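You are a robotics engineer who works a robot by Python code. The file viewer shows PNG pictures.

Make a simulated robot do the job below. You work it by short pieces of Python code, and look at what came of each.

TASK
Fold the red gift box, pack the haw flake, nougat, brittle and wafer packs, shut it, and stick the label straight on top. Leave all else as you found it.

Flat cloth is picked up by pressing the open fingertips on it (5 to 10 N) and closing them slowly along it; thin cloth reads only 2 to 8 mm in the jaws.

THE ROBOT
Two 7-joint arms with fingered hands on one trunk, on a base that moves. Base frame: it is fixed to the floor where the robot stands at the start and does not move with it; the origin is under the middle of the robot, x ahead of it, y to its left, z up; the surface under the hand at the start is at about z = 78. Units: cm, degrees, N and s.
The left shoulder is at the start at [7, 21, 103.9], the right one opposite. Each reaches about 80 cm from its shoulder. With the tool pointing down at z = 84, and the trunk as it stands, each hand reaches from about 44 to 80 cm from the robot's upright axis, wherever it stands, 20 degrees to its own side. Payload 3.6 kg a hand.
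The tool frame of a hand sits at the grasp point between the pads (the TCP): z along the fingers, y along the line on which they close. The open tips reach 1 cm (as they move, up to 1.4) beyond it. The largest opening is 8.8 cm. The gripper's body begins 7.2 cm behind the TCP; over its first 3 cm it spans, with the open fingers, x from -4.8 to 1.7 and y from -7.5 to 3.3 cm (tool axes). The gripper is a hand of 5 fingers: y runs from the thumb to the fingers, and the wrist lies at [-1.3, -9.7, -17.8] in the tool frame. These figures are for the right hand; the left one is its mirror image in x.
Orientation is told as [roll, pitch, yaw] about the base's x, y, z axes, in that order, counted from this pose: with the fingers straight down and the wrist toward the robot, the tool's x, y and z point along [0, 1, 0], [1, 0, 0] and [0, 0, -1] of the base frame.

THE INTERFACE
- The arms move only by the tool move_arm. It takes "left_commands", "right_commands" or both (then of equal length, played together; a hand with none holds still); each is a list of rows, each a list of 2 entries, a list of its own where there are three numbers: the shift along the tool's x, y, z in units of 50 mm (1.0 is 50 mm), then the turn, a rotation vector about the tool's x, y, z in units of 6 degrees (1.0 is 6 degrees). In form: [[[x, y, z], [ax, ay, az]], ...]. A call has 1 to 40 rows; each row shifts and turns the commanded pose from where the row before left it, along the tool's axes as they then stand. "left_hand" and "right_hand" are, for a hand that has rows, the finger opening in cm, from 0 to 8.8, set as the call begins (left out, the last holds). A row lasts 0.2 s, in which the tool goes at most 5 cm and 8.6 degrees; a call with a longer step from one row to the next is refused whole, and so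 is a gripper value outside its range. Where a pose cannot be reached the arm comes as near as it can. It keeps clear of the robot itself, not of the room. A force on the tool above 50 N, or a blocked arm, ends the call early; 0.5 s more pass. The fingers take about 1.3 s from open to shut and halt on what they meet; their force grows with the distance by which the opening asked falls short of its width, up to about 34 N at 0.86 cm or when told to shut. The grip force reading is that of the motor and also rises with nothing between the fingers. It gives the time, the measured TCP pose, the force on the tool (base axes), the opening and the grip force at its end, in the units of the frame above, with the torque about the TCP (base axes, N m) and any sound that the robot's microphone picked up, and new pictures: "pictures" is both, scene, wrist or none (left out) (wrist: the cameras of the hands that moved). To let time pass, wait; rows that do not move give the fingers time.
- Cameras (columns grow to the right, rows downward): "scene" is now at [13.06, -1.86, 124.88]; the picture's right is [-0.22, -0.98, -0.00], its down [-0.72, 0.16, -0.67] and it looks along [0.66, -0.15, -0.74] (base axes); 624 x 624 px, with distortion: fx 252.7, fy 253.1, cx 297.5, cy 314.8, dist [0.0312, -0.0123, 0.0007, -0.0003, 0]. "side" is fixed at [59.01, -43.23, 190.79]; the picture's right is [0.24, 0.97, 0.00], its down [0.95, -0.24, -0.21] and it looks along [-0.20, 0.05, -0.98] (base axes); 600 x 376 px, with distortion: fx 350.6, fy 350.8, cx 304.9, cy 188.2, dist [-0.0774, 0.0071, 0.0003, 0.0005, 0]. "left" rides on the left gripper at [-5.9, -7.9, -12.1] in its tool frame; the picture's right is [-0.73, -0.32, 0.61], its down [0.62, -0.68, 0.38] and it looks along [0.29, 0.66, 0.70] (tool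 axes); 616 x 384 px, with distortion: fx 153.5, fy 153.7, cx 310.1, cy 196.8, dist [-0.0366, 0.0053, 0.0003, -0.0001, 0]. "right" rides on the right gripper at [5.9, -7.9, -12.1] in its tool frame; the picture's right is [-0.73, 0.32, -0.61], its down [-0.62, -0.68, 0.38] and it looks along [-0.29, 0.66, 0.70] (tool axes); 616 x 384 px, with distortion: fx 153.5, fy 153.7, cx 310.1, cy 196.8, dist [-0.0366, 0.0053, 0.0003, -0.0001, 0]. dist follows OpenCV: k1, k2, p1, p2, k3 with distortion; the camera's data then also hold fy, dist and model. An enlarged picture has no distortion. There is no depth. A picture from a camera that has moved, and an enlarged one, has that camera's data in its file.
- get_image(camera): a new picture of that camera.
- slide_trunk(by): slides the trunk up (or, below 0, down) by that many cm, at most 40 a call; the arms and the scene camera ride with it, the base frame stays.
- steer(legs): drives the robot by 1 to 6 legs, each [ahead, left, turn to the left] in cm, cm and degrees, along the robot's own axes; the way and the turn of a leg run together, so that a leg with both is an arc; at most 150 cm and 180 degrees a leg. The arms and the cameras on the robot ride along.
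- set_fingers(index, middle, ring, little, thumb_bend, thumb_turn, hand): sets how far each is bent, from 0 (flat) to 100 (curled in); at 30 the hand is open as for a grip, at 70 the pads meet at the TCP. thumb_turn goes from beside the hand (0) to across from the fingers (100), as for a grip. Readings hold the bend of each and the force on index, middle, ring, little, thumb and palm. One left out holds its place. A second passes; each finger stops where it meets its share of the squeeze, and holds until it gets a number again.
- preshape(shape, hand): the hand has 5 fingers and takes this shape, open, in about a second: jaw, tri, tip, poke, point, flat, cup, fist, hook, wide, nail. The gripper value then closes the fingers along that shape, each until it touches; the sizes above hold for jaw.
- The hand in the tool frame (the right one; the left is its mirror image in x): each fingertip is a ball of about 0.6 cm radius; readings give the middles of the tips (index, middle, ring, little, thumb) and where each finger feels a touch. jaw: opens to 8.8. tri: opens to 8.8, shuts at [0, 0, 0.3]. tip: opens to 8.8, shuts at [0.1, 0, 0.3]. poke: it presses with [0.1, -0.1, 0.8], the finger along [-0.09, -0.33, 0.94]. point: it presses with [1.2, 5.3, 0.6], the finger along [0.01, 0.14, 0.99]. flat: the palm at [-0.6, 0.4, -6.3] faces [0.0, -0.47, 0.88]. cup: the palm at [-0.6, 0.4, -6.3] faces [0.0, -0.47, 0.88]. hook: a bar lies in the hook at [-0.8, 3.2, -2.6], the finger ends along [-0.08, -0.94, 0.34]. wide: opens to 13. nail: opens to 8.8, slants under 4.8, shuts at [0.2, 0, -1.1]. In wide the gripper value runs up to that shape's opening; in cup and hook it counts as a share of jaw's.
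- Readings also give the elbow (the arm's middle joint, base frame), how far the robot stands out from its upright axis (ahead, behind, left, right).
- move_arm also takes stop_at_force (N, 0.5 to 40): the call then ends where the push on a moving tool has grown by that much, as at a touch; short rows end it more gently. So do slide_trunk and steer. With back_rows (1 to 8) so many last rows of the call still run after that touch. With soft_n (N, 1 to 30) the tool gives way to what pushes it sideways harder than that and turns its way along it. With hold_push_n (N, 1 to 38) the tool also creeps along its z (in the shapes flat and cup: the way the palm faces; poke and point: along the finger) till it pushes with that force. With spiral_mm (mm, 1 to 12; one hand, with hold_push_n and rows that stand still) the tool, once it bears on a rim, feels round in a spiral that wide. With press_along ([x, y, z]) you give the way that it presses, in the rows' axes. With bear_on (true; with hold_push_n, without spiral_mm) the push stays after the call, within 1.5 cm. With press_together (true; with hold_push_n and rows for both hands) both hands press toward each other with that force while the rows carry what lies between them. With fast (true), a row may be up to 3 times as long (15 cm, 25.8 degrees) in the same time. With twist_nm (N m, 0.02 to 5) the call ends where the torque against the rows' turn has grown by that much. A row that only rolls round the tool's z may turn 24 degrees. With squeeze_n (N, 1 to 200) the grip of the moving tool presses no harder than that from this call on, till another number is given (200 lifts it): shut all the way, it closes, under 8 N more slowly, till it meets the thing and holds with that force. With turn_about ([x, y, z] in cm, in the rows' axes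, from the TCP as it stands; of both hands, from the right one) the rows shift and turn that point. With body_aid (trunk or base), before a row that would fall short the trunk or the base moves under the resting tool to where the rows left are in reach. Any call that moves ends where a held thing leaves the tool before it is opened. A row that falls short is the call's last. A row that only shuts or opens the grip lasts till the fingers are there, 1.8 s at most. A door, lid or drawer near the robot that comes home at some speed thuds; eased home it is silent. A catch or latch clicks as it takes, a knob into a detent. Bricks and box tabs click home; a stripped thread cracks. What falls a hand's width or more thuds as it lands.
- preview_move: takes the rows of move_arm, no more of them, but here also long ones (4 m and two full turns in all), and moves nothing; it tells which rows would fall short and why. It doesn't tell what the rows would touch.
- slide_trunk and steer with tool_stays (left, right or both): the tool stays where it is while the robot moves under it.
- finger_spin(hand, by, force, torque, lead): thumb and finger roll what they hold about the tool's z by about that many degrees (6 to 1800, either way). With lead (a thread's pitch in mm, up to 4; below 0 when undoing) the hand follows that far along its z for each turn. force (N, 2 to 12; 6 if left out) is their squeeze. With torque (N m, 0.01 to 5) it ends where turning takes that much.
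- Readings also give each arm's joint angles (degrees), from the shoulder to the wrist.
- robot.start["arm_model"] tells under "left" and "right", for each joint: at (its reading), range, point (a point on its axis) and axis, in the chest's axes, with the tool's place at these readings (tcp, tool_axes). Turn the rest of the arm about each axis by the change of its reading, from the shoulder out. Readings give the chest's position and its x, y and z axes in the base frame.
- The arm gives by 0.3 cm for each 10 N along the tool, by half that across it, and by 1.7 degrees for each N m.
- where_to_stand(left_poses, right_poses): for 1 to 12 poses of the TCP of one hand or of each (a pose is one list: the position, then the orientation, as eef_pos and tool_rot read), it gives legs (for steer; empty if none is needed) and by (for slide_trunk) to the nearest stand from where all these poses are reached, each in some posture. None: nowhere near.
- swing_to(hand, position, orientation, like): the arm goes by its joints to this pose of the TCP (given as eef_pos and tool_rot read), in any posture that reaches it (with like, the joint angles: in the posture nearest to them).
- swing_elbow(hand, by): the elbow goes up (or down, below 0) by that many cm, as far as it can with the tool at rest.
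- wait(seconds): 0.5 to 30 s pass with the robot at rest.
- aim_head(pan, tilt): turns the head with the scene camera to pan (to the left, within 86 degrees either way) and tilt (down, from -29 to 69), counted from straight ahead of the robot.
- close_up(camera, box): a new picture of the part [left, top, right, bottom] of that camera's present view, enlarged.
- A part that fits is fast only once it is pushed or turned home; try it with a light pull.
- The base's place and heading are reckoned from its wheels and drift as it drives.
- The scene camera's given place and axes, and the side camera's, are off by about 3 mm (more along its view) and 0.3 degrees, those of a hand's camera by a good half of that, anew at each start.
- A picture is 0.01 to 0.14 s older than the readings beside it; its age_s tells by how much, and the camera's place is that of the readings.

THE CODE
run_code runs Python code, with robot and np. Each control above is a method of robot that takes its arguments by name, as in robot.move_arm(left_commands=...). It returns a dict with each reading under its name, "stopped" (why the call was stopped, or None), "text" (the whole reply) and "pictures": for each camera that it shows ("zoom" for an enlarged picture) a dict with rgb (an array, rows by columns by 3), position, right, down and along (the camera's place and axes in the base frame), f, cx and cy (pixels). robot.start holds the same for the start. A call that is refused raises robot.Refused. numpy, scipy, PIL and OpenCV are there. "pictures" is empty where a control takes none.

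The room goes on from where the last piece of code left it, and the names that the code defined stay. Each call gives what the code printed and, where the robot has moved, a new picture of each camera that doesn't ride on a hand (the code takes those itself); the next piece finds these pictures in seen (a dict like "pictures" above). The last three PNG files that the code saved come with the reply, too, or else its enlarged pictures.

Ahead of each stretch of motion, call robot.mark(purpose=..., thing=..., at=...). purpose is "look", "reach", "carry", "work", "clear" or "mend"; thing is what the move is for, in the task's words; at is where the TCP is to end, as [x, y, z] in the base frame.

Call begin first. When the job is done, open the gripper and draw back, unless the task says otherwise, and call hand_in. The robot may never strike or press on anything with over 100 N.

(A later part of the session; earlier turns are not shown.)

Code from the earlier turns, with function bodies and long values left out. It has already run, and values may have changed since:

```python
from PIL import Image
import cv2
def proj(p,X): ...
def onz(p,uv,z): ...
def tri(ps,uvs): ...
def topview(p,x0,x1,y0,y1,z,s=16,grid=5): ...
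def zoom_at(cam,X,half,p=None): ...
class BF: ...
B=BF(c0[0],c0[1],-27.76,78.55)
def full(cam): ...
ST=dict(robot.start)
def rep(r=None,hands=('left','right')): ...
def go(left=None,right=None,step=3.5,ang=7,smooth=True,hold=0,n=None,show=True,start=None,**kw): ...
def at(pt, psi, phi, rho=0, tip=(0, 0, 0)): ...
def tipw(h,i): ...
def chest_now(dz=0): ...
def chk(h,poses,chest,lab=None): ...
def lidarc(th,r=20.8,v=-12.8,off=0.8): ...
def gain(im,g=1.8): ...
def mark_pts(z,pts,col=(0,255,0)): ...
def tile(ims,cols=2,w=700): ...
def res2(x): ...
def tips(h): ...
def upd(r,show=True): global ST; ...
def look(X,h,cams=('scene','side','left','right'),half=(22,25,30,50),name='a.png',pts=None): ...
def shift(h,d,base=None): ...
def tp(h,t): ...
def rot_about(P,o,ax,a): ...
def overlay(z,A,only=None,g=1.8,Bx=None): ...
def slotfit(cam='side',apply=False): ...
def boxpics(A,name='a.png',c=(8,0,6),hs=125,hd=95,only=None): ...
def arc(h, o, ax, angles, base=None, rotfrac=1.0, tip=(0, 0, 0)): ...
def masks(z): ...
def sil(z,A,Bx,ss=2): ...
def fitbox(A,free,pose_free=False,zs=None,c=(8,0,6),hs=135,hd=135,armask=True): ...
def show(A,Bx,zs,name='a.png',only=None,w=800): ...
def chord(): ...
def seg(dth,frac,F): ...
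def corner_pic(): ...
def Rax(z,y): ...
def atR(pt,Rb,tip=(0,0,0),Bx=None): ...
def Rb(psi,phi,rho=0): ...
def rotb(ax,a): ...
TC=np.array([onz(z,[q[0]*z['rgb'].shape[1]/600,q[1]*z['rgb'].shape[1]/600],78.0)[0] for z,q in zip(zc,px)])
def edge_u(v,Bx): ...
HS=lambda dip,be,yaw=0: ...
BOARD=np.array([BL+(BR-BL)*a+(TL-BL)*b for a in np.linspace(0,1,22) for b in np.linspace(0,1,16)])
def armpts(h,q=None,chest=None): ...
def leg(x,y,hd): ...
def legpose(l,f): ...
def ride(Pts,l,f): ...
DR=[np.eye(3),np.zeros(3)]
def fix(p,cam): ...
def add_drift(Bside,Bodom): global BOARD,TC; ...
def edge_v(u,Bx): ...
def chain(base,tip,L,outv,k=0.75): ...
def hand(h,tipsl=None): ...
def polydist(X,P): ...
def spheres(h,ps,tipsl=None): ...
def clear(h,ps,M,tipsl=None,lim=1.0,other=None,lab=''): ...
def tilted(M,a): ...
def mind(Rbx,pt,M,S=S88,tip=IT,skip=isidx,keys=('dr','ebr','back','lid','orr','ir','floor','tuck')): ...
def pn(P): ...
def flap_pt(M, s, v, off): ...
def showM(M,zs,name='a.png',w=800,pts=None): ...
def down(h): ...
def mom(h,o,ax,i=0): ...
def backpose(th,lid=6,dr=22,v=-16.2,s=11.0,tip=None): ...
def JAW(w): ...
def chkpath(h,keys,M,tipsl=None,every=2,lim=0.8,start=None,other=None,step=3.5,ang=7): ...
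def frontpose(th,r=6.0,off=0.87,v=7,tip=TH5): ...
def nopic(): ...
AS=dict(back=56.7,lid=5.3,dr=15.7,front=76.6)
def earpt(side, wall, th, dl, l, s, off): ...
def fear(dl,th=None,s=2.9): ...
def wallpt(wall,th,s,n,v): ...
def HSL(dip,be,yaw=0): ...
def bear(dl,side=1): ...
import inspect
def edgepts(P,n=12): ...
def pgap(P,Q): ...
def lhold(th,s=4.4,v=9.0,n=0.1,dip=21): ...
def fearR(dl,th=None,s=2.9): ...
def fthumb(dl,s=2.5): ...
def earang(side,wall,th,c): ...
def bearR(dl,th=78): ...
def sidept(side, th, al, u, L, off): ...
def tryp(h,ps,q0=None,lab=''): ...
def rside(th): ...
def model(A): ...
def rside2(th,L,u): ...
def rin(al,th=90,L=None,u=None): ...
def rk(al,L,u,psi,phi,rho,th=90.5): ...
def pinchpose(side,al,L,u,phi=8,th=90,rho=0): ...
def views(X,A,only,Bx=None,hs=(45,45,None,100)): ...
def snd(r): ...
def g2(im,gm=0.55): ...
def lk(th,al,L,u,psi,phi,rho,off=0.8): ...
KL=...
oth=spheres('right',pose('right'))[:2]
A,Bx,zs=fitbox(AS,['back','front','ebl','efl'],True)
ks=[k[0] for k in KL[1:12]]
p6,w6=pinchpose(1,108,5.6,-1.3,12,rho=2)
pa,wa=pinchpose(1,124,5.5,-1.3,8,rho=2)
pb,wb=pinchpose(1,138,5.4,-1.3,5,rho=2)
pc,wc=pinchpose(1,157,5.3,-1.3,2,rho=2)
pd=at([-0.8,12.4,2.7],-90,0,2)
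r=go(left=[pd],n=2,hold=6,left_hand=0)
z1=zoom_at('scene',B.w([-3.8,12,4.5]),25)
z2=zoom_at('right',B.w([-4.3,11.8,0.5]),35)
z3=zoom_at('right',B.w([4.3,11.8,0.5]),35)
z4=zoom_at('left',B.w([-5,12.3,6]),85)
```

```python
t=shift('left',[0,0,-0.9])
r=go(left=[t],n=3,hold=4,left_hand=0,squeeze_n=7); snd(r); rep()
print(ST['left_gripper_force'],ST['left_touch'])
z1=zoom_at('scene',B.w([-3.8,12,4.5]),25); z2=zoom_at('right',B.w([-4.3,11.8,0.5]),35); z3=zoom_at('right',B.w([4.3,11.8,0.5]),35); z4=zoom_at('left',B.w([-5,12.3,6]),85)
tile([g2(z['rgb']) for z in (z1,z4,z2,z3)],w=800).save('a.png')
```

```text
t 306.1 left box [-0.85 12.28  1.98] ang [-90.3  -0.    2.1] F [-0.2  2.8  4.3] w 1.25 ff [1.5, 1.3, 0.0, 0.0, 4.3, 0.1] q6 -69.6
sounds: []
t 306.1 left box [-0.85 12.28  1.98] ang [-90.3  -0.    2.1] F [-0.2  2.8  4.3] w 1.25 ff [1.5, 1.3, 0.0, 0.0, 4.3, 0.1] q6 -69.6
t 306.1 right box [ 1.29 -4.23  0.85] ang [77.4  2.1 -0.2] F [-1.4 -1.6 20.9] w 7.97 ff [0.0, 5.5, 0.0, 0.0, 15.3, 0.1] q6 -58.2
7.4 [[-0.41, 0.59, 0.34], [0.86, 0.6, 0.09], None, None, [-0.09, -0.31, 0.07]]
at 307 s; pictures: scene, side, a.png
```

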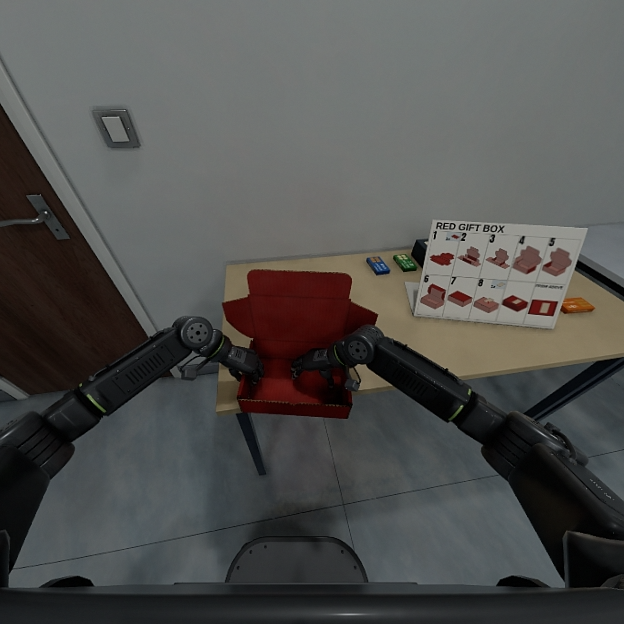

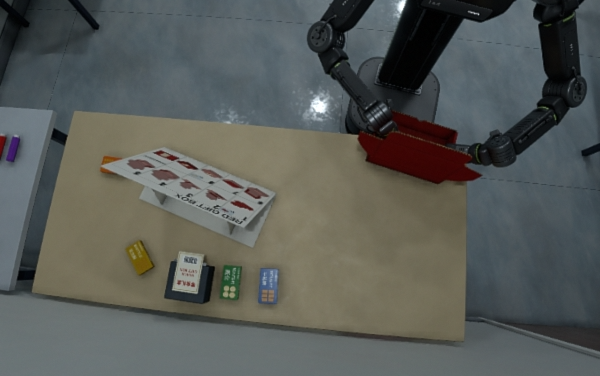

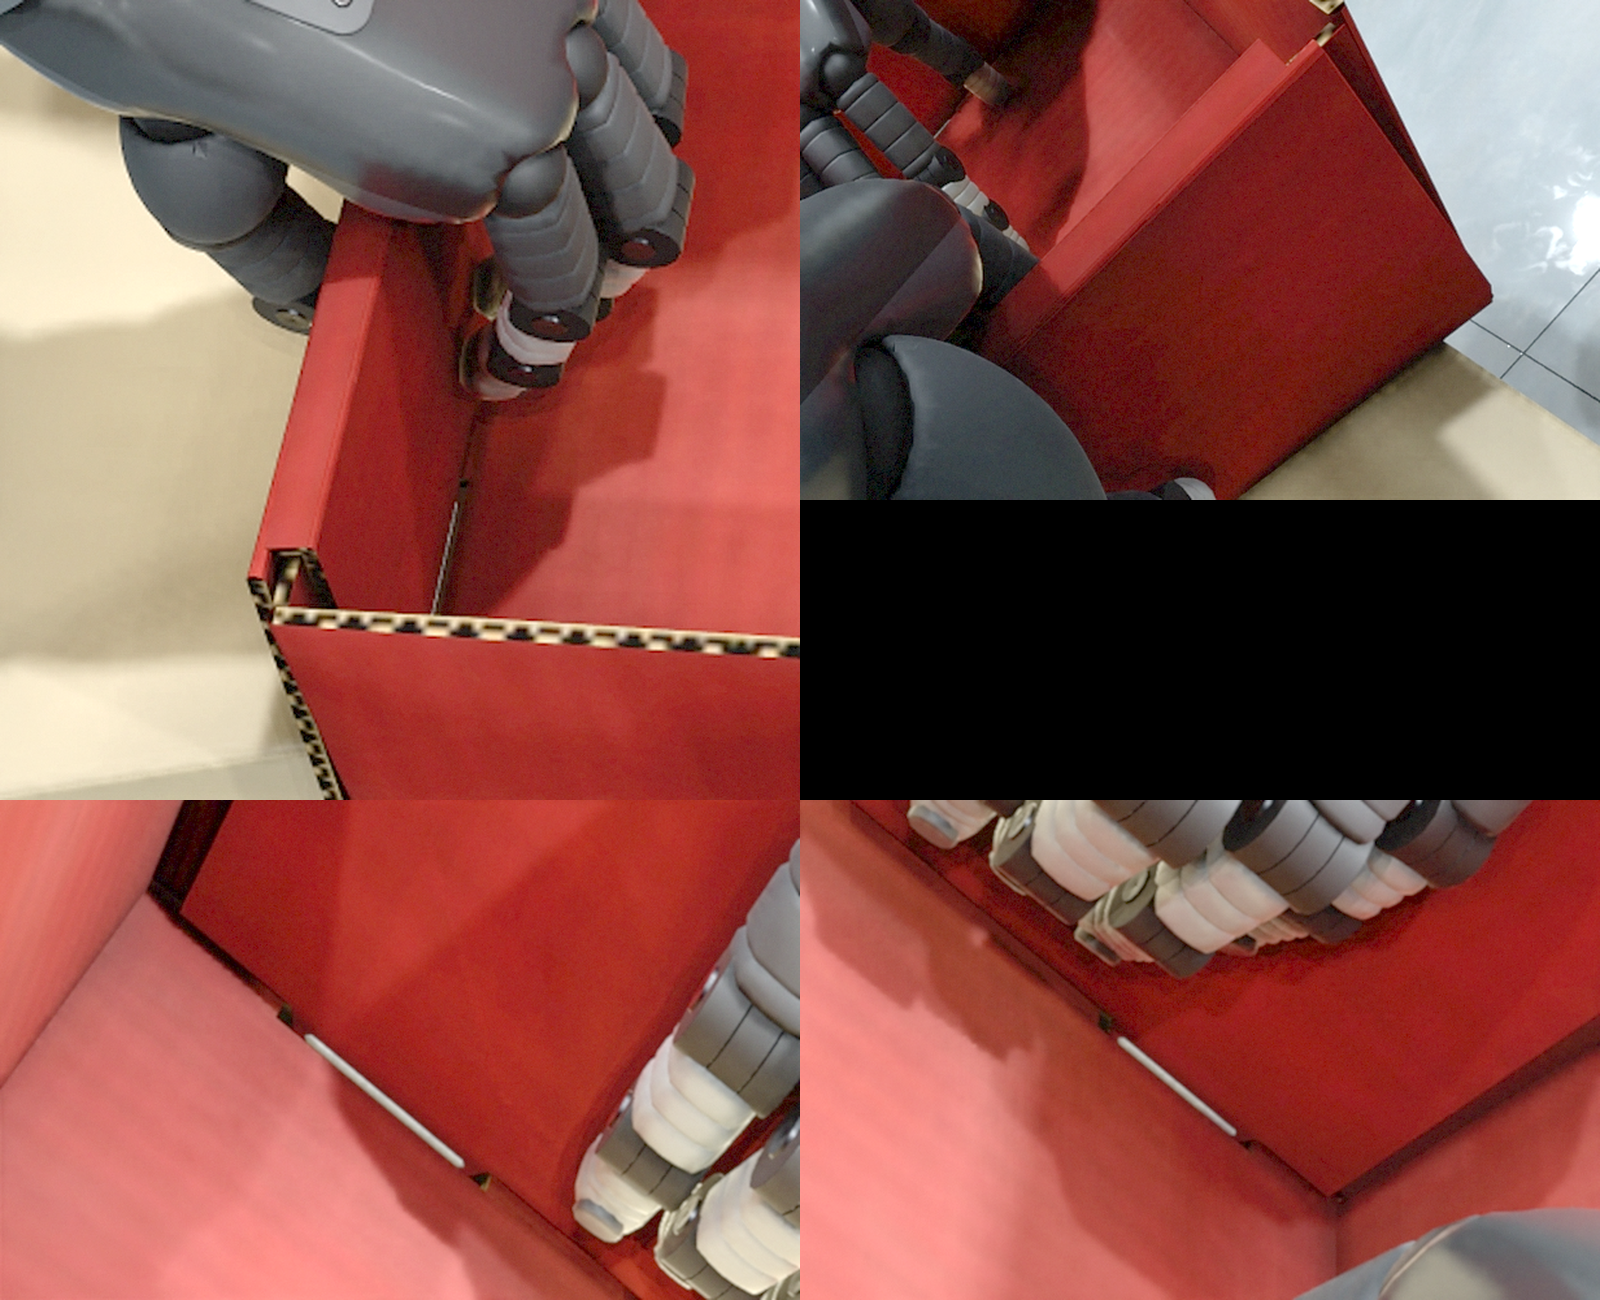

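```python
t=at([-0.8,12.45,1.05],-90,9,2)
r=go(left=[t],n=6,hold=2,stop_at_force=14); snd(r); rep()
print(ST['left_gripper_force'],ST['left_touch'])
z1=zoom_at('scene',B.w([-3.8,12,4.5]),25); z2=zoom_at('right',B.w([-4.3,11.8,0.5]),35); z3=zoom_at('right',B.w([4.3,11.8,0.5]),35); z4=zoom_at('left',B.w([-5,12.3,6]),85)
tile([g2(z['rgb']) for z in (z1,z4,z2,z3)],w=800).save('a.png')
```

```text
heard click, click
t 311.4 left box [-0.73 12.2   1.29] ang [-90.2   8.5   2.3] F [ 0.2 -5.  10.9] w 1.12 ff [0.7, 2.1, 0.9, 7.3, 5.7, 2.5] q6 -67.2
sounds: ['heard: click, click']
t 311.4 left box [-0.73 12.2   1.29] ang [-90.2   8.5   2.3] F [ 0.2 -5.  10.9] w 1.12 ff [0.7, 2.1, 0.9, 7.3, 5.7, 2.5] q6 -67.2
t 311.4 right box [ 1.3  -4.23  0.85] ang [77.4  2.1 -0.2] F [-0.1  2.2 19.9] w 7.97 ff [0.0, 4.0, 0.0, 0.0, 16.1, 0.1] q6 -58.2
6.8 [[-0.52, 0.54, 0.23], [0.9, 0.47, 0.1], [2.32, 0.53, -0.11], [4.1, 1.4, -5.79], [0.01, -0.4, 0.21]]
at 312 s; pictures: scene, side, a.png
```

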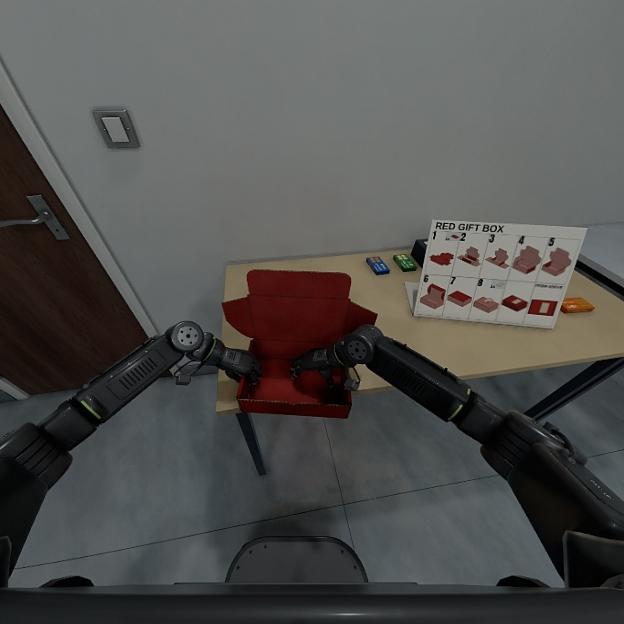

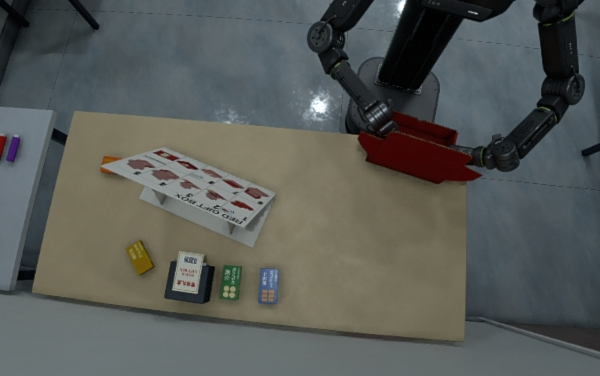

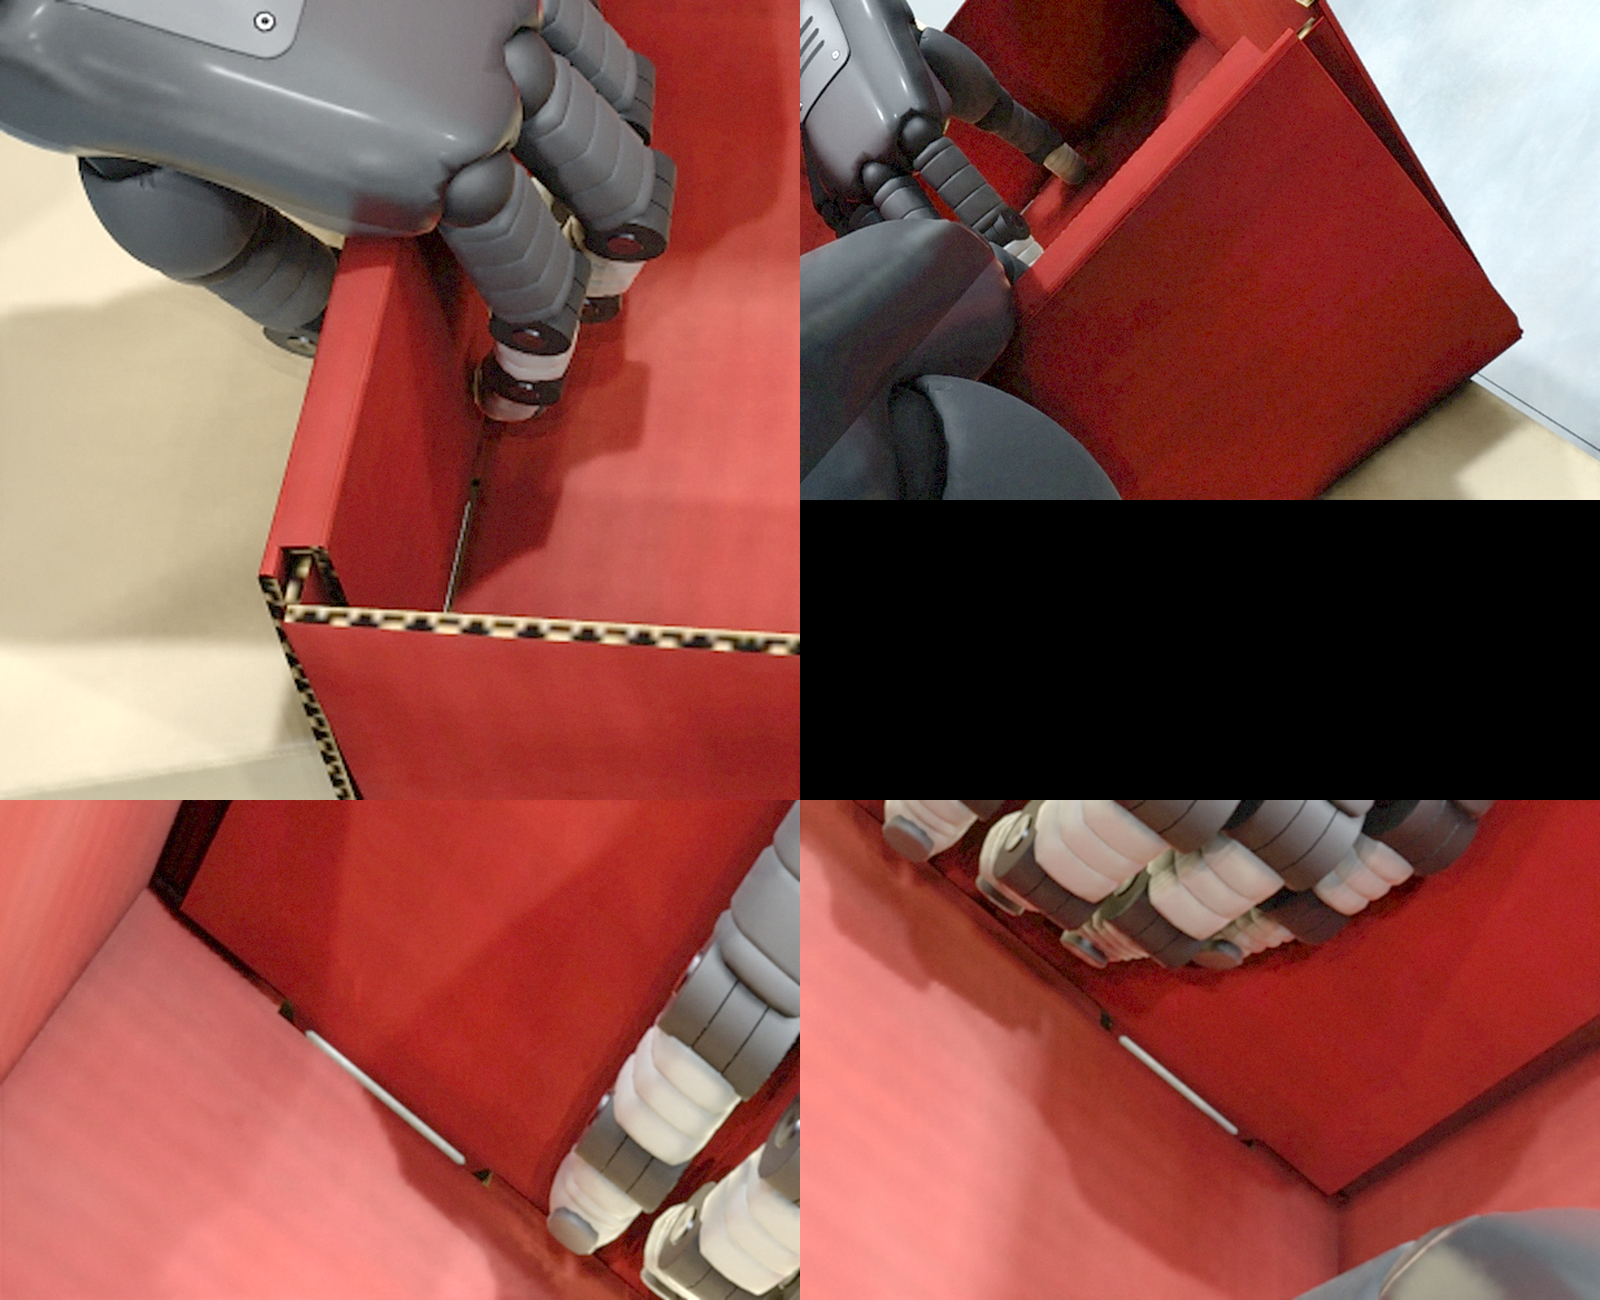

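```python
AS.update(ol=90,il=180,efl=90,ebl=90,back=85.5,front=87)
ps_=full('side'); pc_=full('scene')
z1=zoom_at('side',np.array([58,-68,82.]),70,ps_); z2=zoom_at('side',np.array([55,-78,86.]),34,ps_); z3=zoom_at('scene',np.array([58,-66,82.]),45,pc_); z4=zoom_at('scene',np.array([11,-97,80.]),32,pc_)
tile([g2(z['rgb'],0.8) for z in (z1,z2,z3,z4)],w=900).save('a.png')
print(ps_['position'],pc_['position'],DR)
```

```text
[ 59.51 -42.98 191.28] [  0.6   15.41 138.52] [array([[ 1., -0.,  0.],
       [ 0.,  1.,  0.],
       [ 0.,  0.,  1.]]), array([0.32, 0.04, 0.  ])]
at 315 s; pictures: a.png
```

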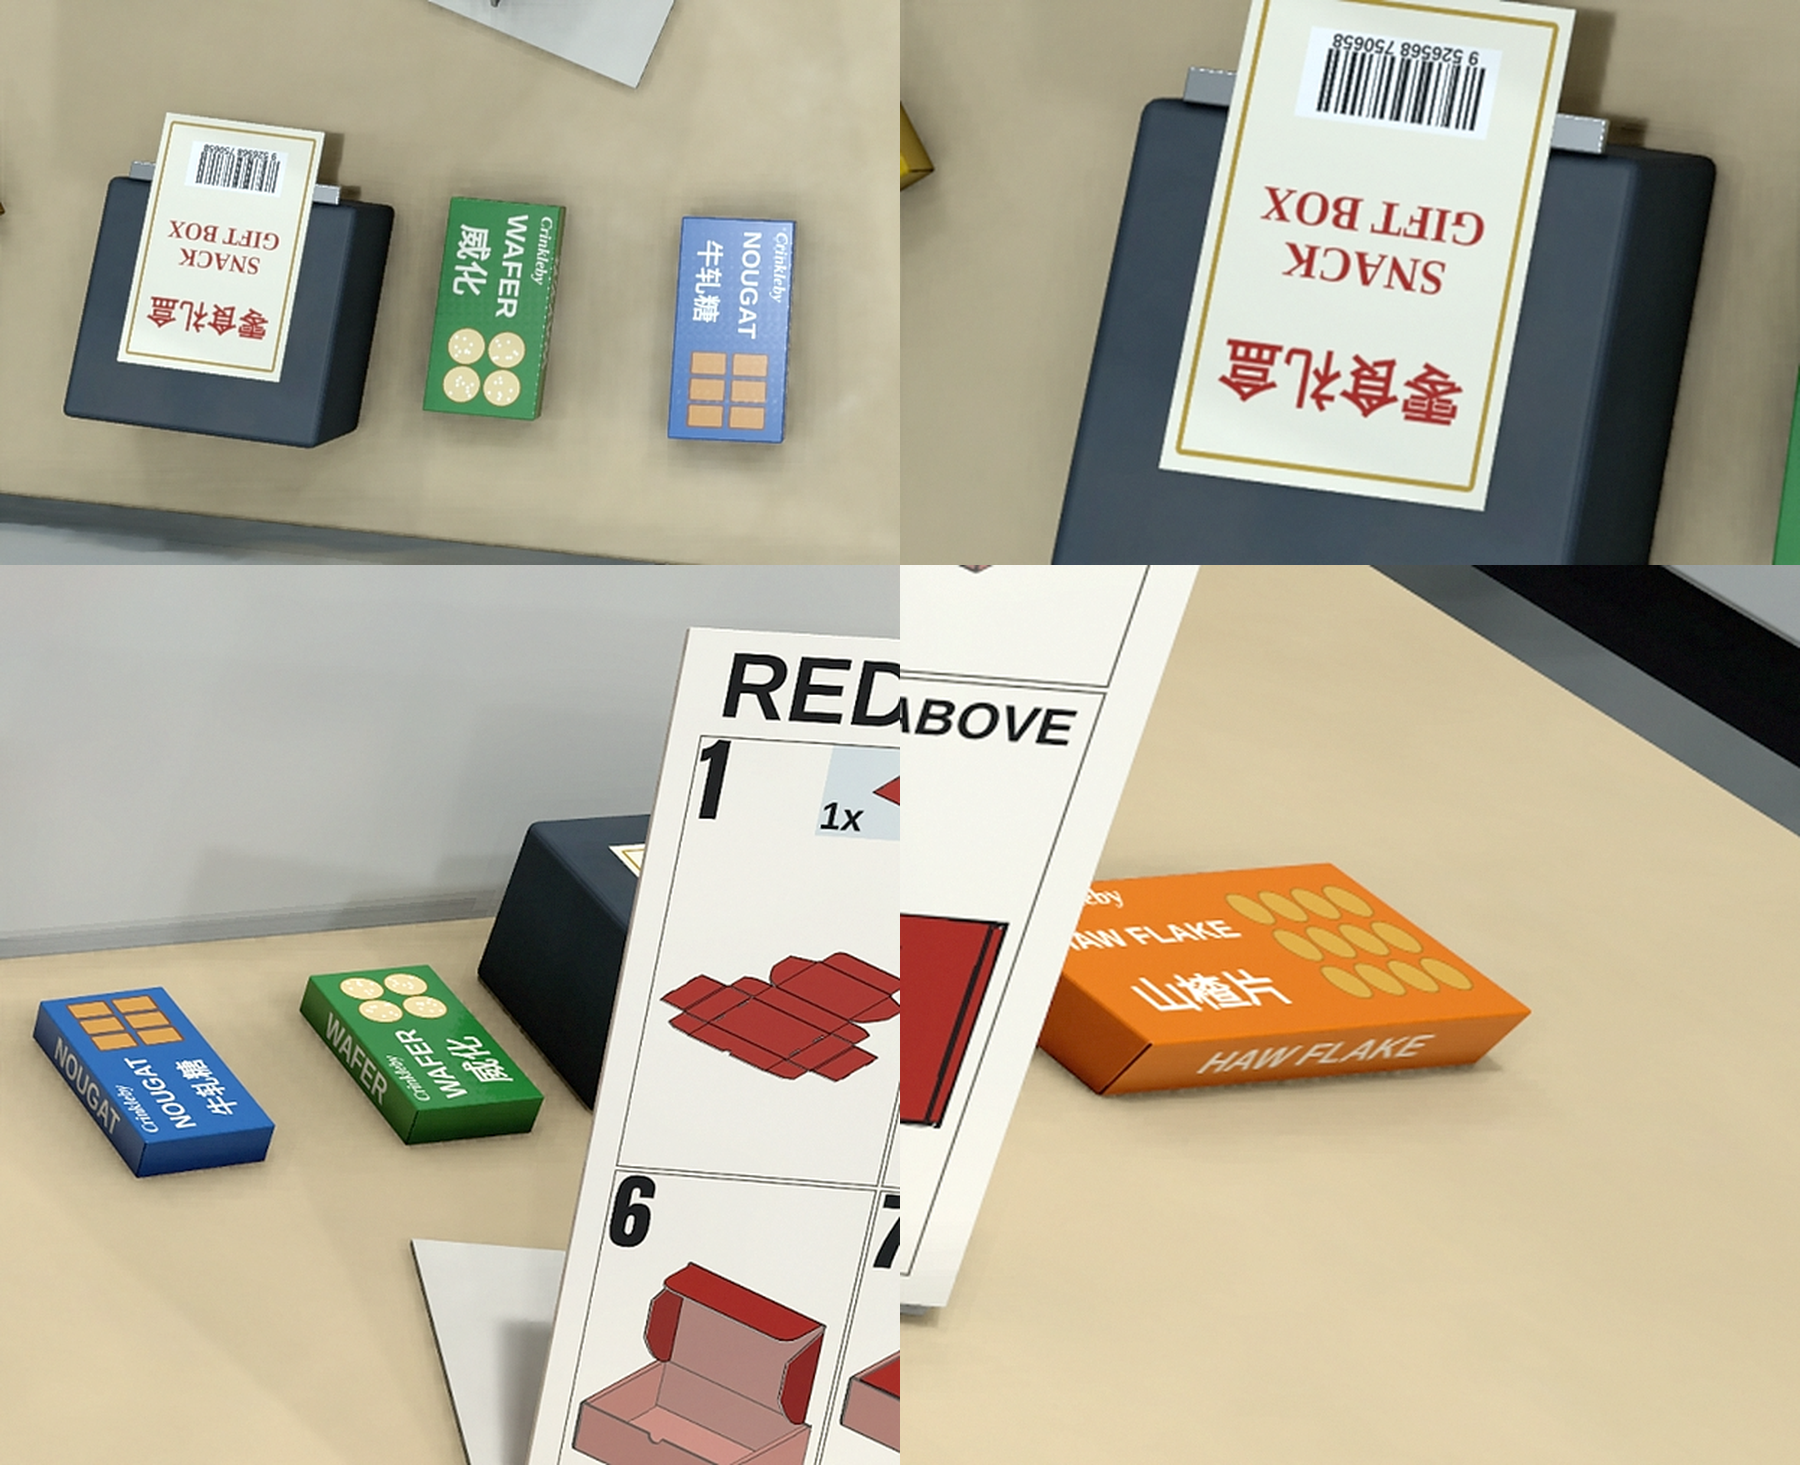

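```python
s1=600/900; s3=624/900
def U1(x,y): return [(x+.5)*s1-.5,(y+.5)*s1-.5]
def U3(x,y): return [(x+.5)*s3-.5,(y-565+.5)*s3-.5]
def t13(a,b): return tri([z1,z3],[U1(*a),U3(*b)])
N_=[t13(a,b) for a,b in (((683,217),(274,1127)),((796,221),(145,1143)),((783,442),(40,1002)),((668,437),(163,987)))]
W_=[t13(a,b) for a,b in (((453,197),(544,1098)),((565,206),(416,1111)),((535,420),(308,977)),((423,409),(430,965)))]
for L in (N_,W_):
    for x,e in L: print(x.round(2),e)
    Q=np.array([x for x,e in L]); print('sides',[round(np.linalg.norm(Q[i]-Q[(i+1)%4]),2) for i in range(4)],'centre',Q.mean(0).round(2),'yaw',np.degrees(np.arctan2(*(Q[2]+Q[3]-Q[0]-Q[1])[1::-1])).round(1))
print('disp top BL',t13((318,446),(531,823)),'bot',t13((357,425),(479,975)),'label BL',t13((279,382),(609,847)))
print(TC)
```

```text
[ 57.77 -57.05  79.6 ] [0.05, 0.05]
[ 59.26 -51.64  79.71] [0.08, 0.08]
[ 69.33 -54.57  79.68] [0.09, 0.09]
[ 67.79 -59.96  79.68] [0.09, 0.09]
sides [np.float64(5.61), np.float64(10.49), np.float64(5.61), np.float64(10.43)] centre [ 63.54 -55.8   79.67] yaw -16.2
[ 54.11 -67.98  79.67] [0.08, 0.08]
[ 55.83 -62.65  79.73] [0.1, 0.1]
[ 65.51 -66.09  79.61] [0.06, 0.06]
[ 63.7  -71.3   79.68] [0.08, 0.08]
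sides [np.float64(5.6), np.float64(10.27), np.float64(5.52), np.float64(10.15)] centre [ 59.79 -67.01  79.67] yaw -19.3
disp top BL (array([ 63.92, -74.92,  85.34]), [0.13, 0.13]) bot (array([ 63.76, -75.  ,  78.08]), [0.05, 0.05]) label BL (array([ 60.74, -76.09,  85.47]), [0.05, 0.05])
[[  34.59   20.24   78.  ]
 [ -11.63 -111.86   78.  ]
 [  94.93   -0.84   78.  ]
 [  48.69 -132.99   78.  ]]
at 315 s; pictures: none, as the robot has not moved
```

```python
rep()
def oz(z_,pts,h): return onz(z_,np.array([U1(*p) for p in pts]),h)
LB=oz(z1,[(167,112),(324,131),(279,382),(117,361)],85.47); DP=oz(z1,[(110,178),(357,206),(318,446),(65,413)],85.4); LIP=oz(z1,[(132,161),(339,186),(337,204),(129,179)],85.4)
def desc(Q,nm):
    print(nm,Q.round(2).tolist(),'sides',[round(float(np.linalg.norm(Q[i]-Q[(i+1)%4])),2) for i in range(4)],'centre',Q.mean(0).round(2),'yaw',np.degrees(np.arctan2(*(Q[2]+Q[3]-Q[0]-Q[1])[1::-1])).round(1))
desc(LB,'label');desc(DP,'disp');desc(LIP,'lip')
z5=zoom_at('side',np.array([45,-94,80.]),40,ps_); z6=zoom_at('side',np.array([11,-97,80.]),40,ps_)
z7=zoom_at('scene',np.array([28,-70,92.]),95,pc_)
tile([g2(z['rgb'],0.8) for z in (z5,z6)],w=900).save('a.png')
Image.fromarray(g2(z7['rgb'],0.9)).resize((1248,1248),Image.LANCZOS).save('b.png')
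```

```text
t 311.4 left box [-0.73 12.2   1.29] ang [-90.2   8.5   2.3] F [ 0.2 -5.  10.9] w 1.12 ff [0.7, 2.1, 0.9, 7.3, 5.7, 2.5] q6 -67.2
t 311.4 right box [ 1.3  -4.23  0.85] ang [77.4  2.1 -0.2] F [-0.1  2.2 19.9] w 7.97 ff [0.0, 4.0, 0.0, 0.0, 16.1, 0.1] q6 -58.2
label [[47.36, -79.12, 85.47], [49.99, -72.01, 85.47], [60.79, -76.06, 85.47], [58.09, -83.22, 85.47]] sides [7.58, 11.53, 7.65, 11.49] centre [ 54.06 -77.6   85.47] yaw -20.7
disp [[49.76, -82.26, 85.4], [53.78, -71.13, 85.4], [64.01, -74.82, 85.4], [59.82, -85.95, 85.4]] sides [11.84, 10.87, 11.9, 10.71] centre [ 56.84 -78.54  85.4 ] yaw -20.0
lip [[49.22, -81.12, 85.4], [52.67, -71.79, 85.4], [53.47, -72.03, 85.4], [50.01, -81.39, 85.4]] sides [9.95, 0.83, 9.98, 0.84] centre [ 51.34 -76.59  85.4 ] yaw -17.8
at 317 s; pictures: a.png, b.png
```

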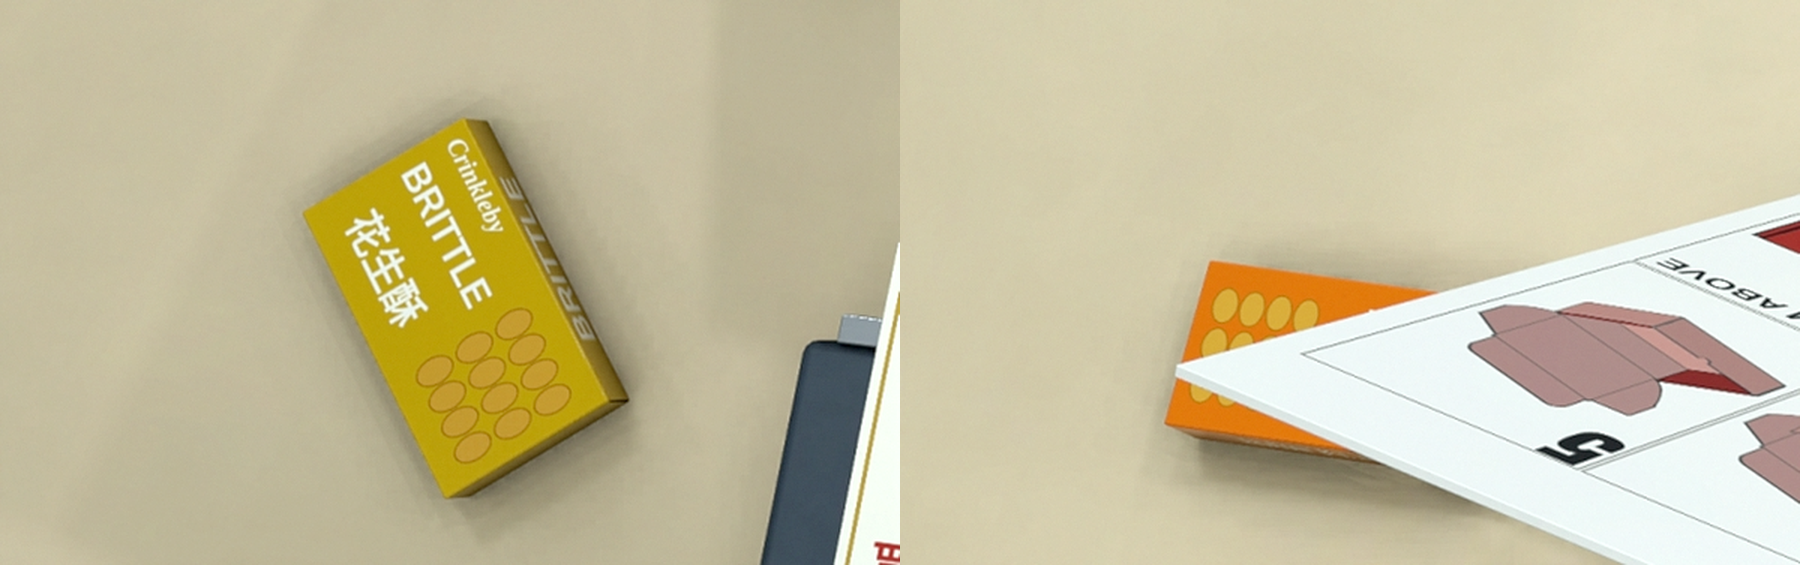

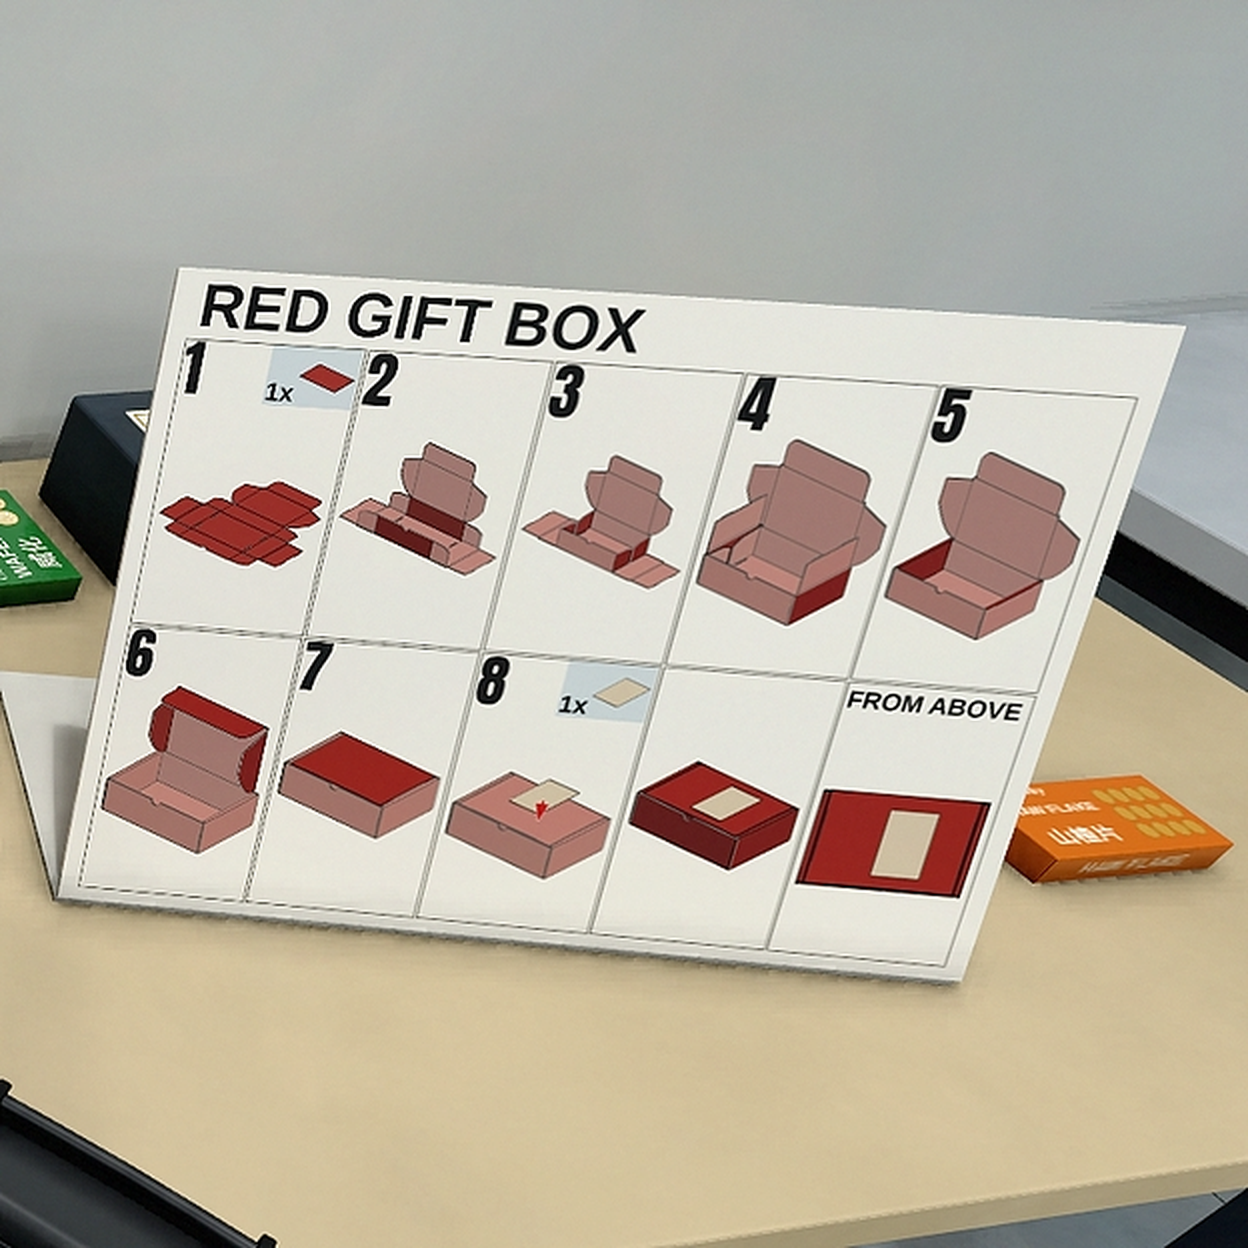

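```python
BR=oz(z5,[(304,214),(467,119),(610,402),(448,498)],79.72); desc(BR,'brittle')
HW=onz(z4,np.array([U3(1531-900,1011),U3(1152-900,1042),U3(1330-900,863)]),79.72); print(HW.round(2), oz(z6,[(1211-900,261),(1166-900,423)],79.72).round(2))
HW=np.array([HW[0],HW[2],HW[2]+HW[1]-HW[0],HW[1]]); desc(HW,'haw')
T=BF(TC[0][0],TC[0][1],np.degrees(np.arctan2(*(TC[2]-TC[0])[1::-1])),78.0); print(T.a)
NQ=np.array([x for x,e in N_]); WQ=np.array([x for x,e in W_])
PK={'nougat':T.b(NQ),'wafer':T.b(WQ),'brittle':T.b(BR),'haw':T.b(HW),'label':T.b(LB),'disp':T.b(DP),'lip':T.b(LIP)}
for k,Q in PK.items(): desc(Q,k)
print('box',T.b(B.o),B.a-T.a,'robot',T.b([*ST['robot x, y, heading'][:2],78]),ST['robot x, y, heading'][2]-T.a)
print('board',T.b(np.array([[34.6,-47.1,78],[9.9,-81,78],[47,-56,104.6],[22.3,-89.9,104.6],[50.6,-58.3,78],[25.5,-92.3,78]])).round(1), BOARD.shape, T.b(BOARD).min(0),T.b(BOARD).max(0))
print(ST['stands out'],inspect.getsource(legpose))
im=topview(ps_,-50,100,-150,50,78,s=7,grid=10); Image.fromarray(im).save('a.png')
```

```text
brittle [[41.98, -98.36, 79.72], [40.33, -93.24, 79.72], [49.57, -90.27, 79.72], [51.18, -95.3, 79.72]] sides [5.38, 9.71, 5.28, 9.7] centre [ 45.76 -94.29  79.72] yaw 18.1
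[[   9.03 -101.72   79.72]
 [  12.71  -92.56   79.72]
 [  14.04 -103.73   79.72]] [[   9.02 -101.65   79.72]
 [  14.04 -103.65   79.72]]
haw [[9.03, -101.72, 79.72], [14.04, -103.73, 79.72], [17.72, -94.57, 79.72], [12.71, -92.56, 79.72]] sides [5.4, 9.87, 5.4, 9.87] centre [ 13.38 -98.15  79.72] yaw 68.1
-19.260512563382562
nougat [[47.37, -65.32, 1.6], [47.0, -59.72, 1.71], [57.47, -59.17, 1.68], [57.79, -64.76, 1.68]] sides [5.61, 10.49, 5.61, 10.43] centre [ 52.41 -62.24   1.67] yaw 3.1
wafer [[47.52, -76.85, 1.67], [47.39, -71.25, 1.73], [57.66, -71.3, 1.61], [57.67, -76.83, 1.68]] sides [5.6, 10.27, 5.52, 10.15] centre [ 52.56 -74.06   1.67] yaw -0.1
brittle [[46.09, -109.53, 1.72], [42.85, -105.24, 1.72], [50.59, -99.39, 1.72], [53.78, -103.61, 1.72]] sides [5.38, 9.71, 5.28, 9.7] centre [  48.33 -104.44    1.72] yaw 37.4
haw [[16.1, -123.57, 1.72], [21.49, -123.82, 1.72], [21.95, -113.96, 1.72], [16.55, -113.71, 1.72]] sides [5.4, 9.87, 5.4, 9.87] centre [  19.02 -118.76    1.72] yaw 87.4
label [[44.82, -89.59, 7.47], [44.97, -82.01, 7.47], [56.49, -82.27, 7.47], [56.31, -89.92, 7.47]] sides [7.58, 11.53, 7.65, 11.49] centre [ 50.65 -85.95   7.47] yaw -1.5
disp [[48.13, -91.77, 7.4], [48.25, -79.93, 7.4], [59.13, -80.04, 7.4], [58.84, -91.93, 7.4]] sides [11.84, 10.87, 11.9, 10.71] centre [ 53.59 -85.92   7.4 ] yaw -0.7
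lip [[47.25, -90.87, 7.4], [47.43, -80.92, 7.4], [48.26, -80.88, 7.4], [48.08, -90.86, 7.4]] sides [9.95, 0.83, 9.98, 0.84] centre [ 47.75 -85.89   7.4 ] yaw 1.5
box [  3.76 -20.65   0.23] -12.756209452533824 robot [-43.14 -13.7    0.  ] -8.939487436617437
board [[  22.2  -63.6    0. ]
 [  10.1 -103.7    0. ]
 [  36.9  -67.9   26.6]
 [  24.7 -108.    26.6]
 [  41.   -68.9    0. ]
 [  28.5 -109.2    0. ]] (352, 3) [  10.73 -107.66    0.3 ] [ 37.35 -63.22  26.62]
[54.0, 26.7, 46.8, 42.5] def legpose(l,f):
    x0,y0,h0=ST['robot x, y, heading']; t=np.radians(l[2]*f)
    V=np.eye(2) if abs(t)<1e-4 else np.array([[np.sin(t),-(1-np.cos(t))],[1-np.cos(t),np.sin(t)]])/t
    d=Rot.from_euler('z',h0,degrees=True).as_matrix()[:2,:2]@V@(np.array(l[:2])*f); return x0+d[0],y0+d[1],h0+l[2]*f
at 317 s; pictures: a.png
```

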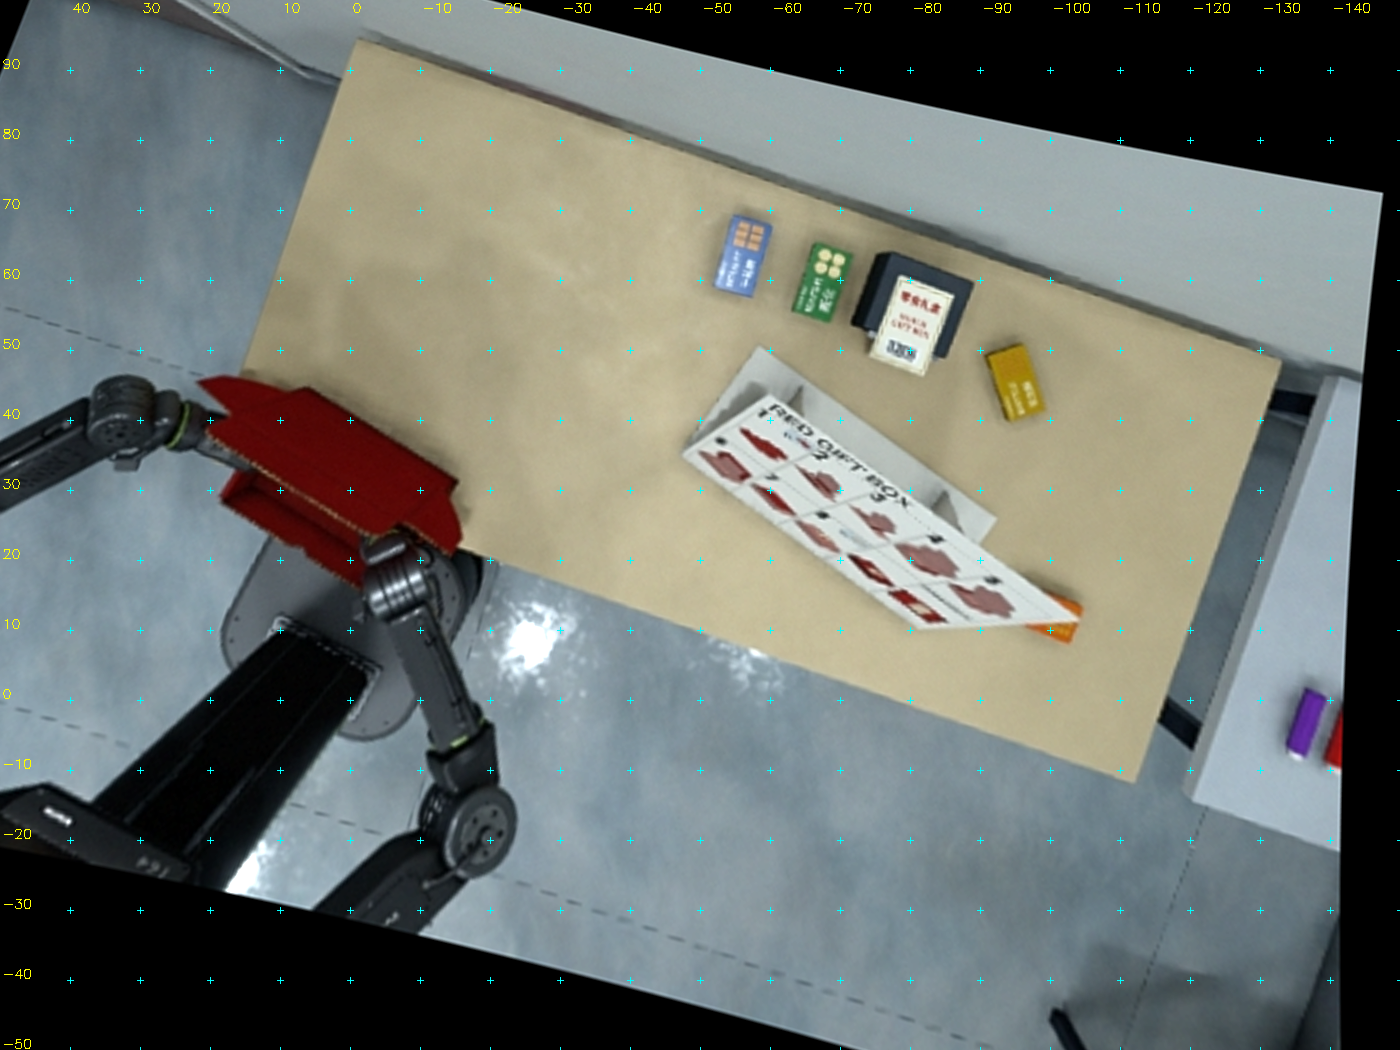

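```python
pl=full('left'); pr=full('right')
x0,y0,h0=ST['robot x, y, heading']; RB=BF(x0,y0,h0,0.0)
def wire(p,segs,col=(0,255,255),sc=2):
    im=np.ascontiguousarray(np.array(Image.fromarray(g2(p['rgb'],0.7)).resize((p['rgb'].shape[1]*sc,p['rgb'].shape[0]*sc),Image.LANCZOS)))
    for a,b in segs:
        X=np.linspace(a,b,24); ok=((X-p['position'])@p['along']>3)&(((X-p['position'])@p['along'])/np.linalg.norm(X-p['position'],axis=1)>0.3); q=(proj(p,X)+.5)*sc
        for i in range(23):
            if ok[i] and ok[i+1]: cv2.line(im,tuple(np.round(q[i]).astype(int)),tuple(np.round(q[i+1]).astype(int)),col,1,cv2.LINE_AA)
    return im
segs=[(RB.w([-6,s*9,24]),RB.w([-6,s*9,100])) for s in(1,-1)]+[(RB.w([-6,-9,z]),RB.w([-6,9,z])) for z in(24,50,78,100)]
cir=[RB.w([26.7*np.cos(t),26.7*np.sin(t),12]) for t in np.linspace(0,2*np.pi,25)]; segs+=list(zip(cir[:-1],cir[1:]))
tile([wire(p,segs) for p in (pl,pr,full('side'),full('scene'))],w=900).save('a.png')
print(robot.start['text'][:1500])
```

```text
time: 0.0
left_eef_pos: [56.53, 6.59, 100.52]
left_tool_rot: [0.2, 0.2, 0.1]
left_contact_force: [-0.2, -0.1, 1.0]
left_torque: [0.01, -0.01, 0.02]
left_grip_width: 8.79
left_gripper_force: 0.0
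left_shape: jaw
left_bend: [30.0, 30.0, 30.0, 30.0, 30.0, 97.0]
left_finger forces: [0.1, 0.1, 0.0, 0.1, 0.1, 0.0]
left_fingertips: [[-0.5, 4.96, 0.25], [0.87, 4.95, 0.31], [2.41, 5.08, -0.06], [3.61, 4.8, -1.59], [-0.03, -5.03, 0.05]]
left_joint angles: [113.2, 29.3, -93.9, 96.8, 76.5, -80.9, 68.9]
left_elbow: [32.77, 33.51, 114.84]
right_eef_pos: [48.22, -30.11, 94.9]
right_tool_rot: [0.0, 0.0, 0.0]
right_contact_force: [0.4, -0.5, 0.5]
right_torque: [0.0, -0.01, -0.01]
right_grip_width: 8.75
right_gripper_force: 0.1
right_shape: jaw
right_bend: [30.0, 30.0, 30.0, 30.0, 30.0, 97.0]
right_finger forces: [0.1, 0.0, 0.0, 0.0, 0.1, 0.1]
right_fingertips: [[0.52, 4.9, 0.23], [-0.93, 4.9, 0.33], [-2.33, 5.0, -0.03], [-3.61, 4.79, -1.59], [-0.05, -5.05, 0.11]]
right_joint angles: [85.4, 75.1, -66.6, 122.0, 72.2, -80.8, 46.1]
right_elbow: [17.31, -50.23, 104.59]
trunk travel left (down, up): [-57.5, 36.5]
robot x, y, heading: [-0.06, -0.14, -0.2]
stands out: [62.9, 26.7, 39.8, 57.1]
chest position: [0.2, -0.01, 103.85]
chest axes: [[1.0, 0.0, -0.0027], [0.0, 1.0, 0.0009], [0.0027, -0.0009, 1.0]]
head pan, tilt: [-12.7, 47.6]
at 320 s; pictures: a.png
```

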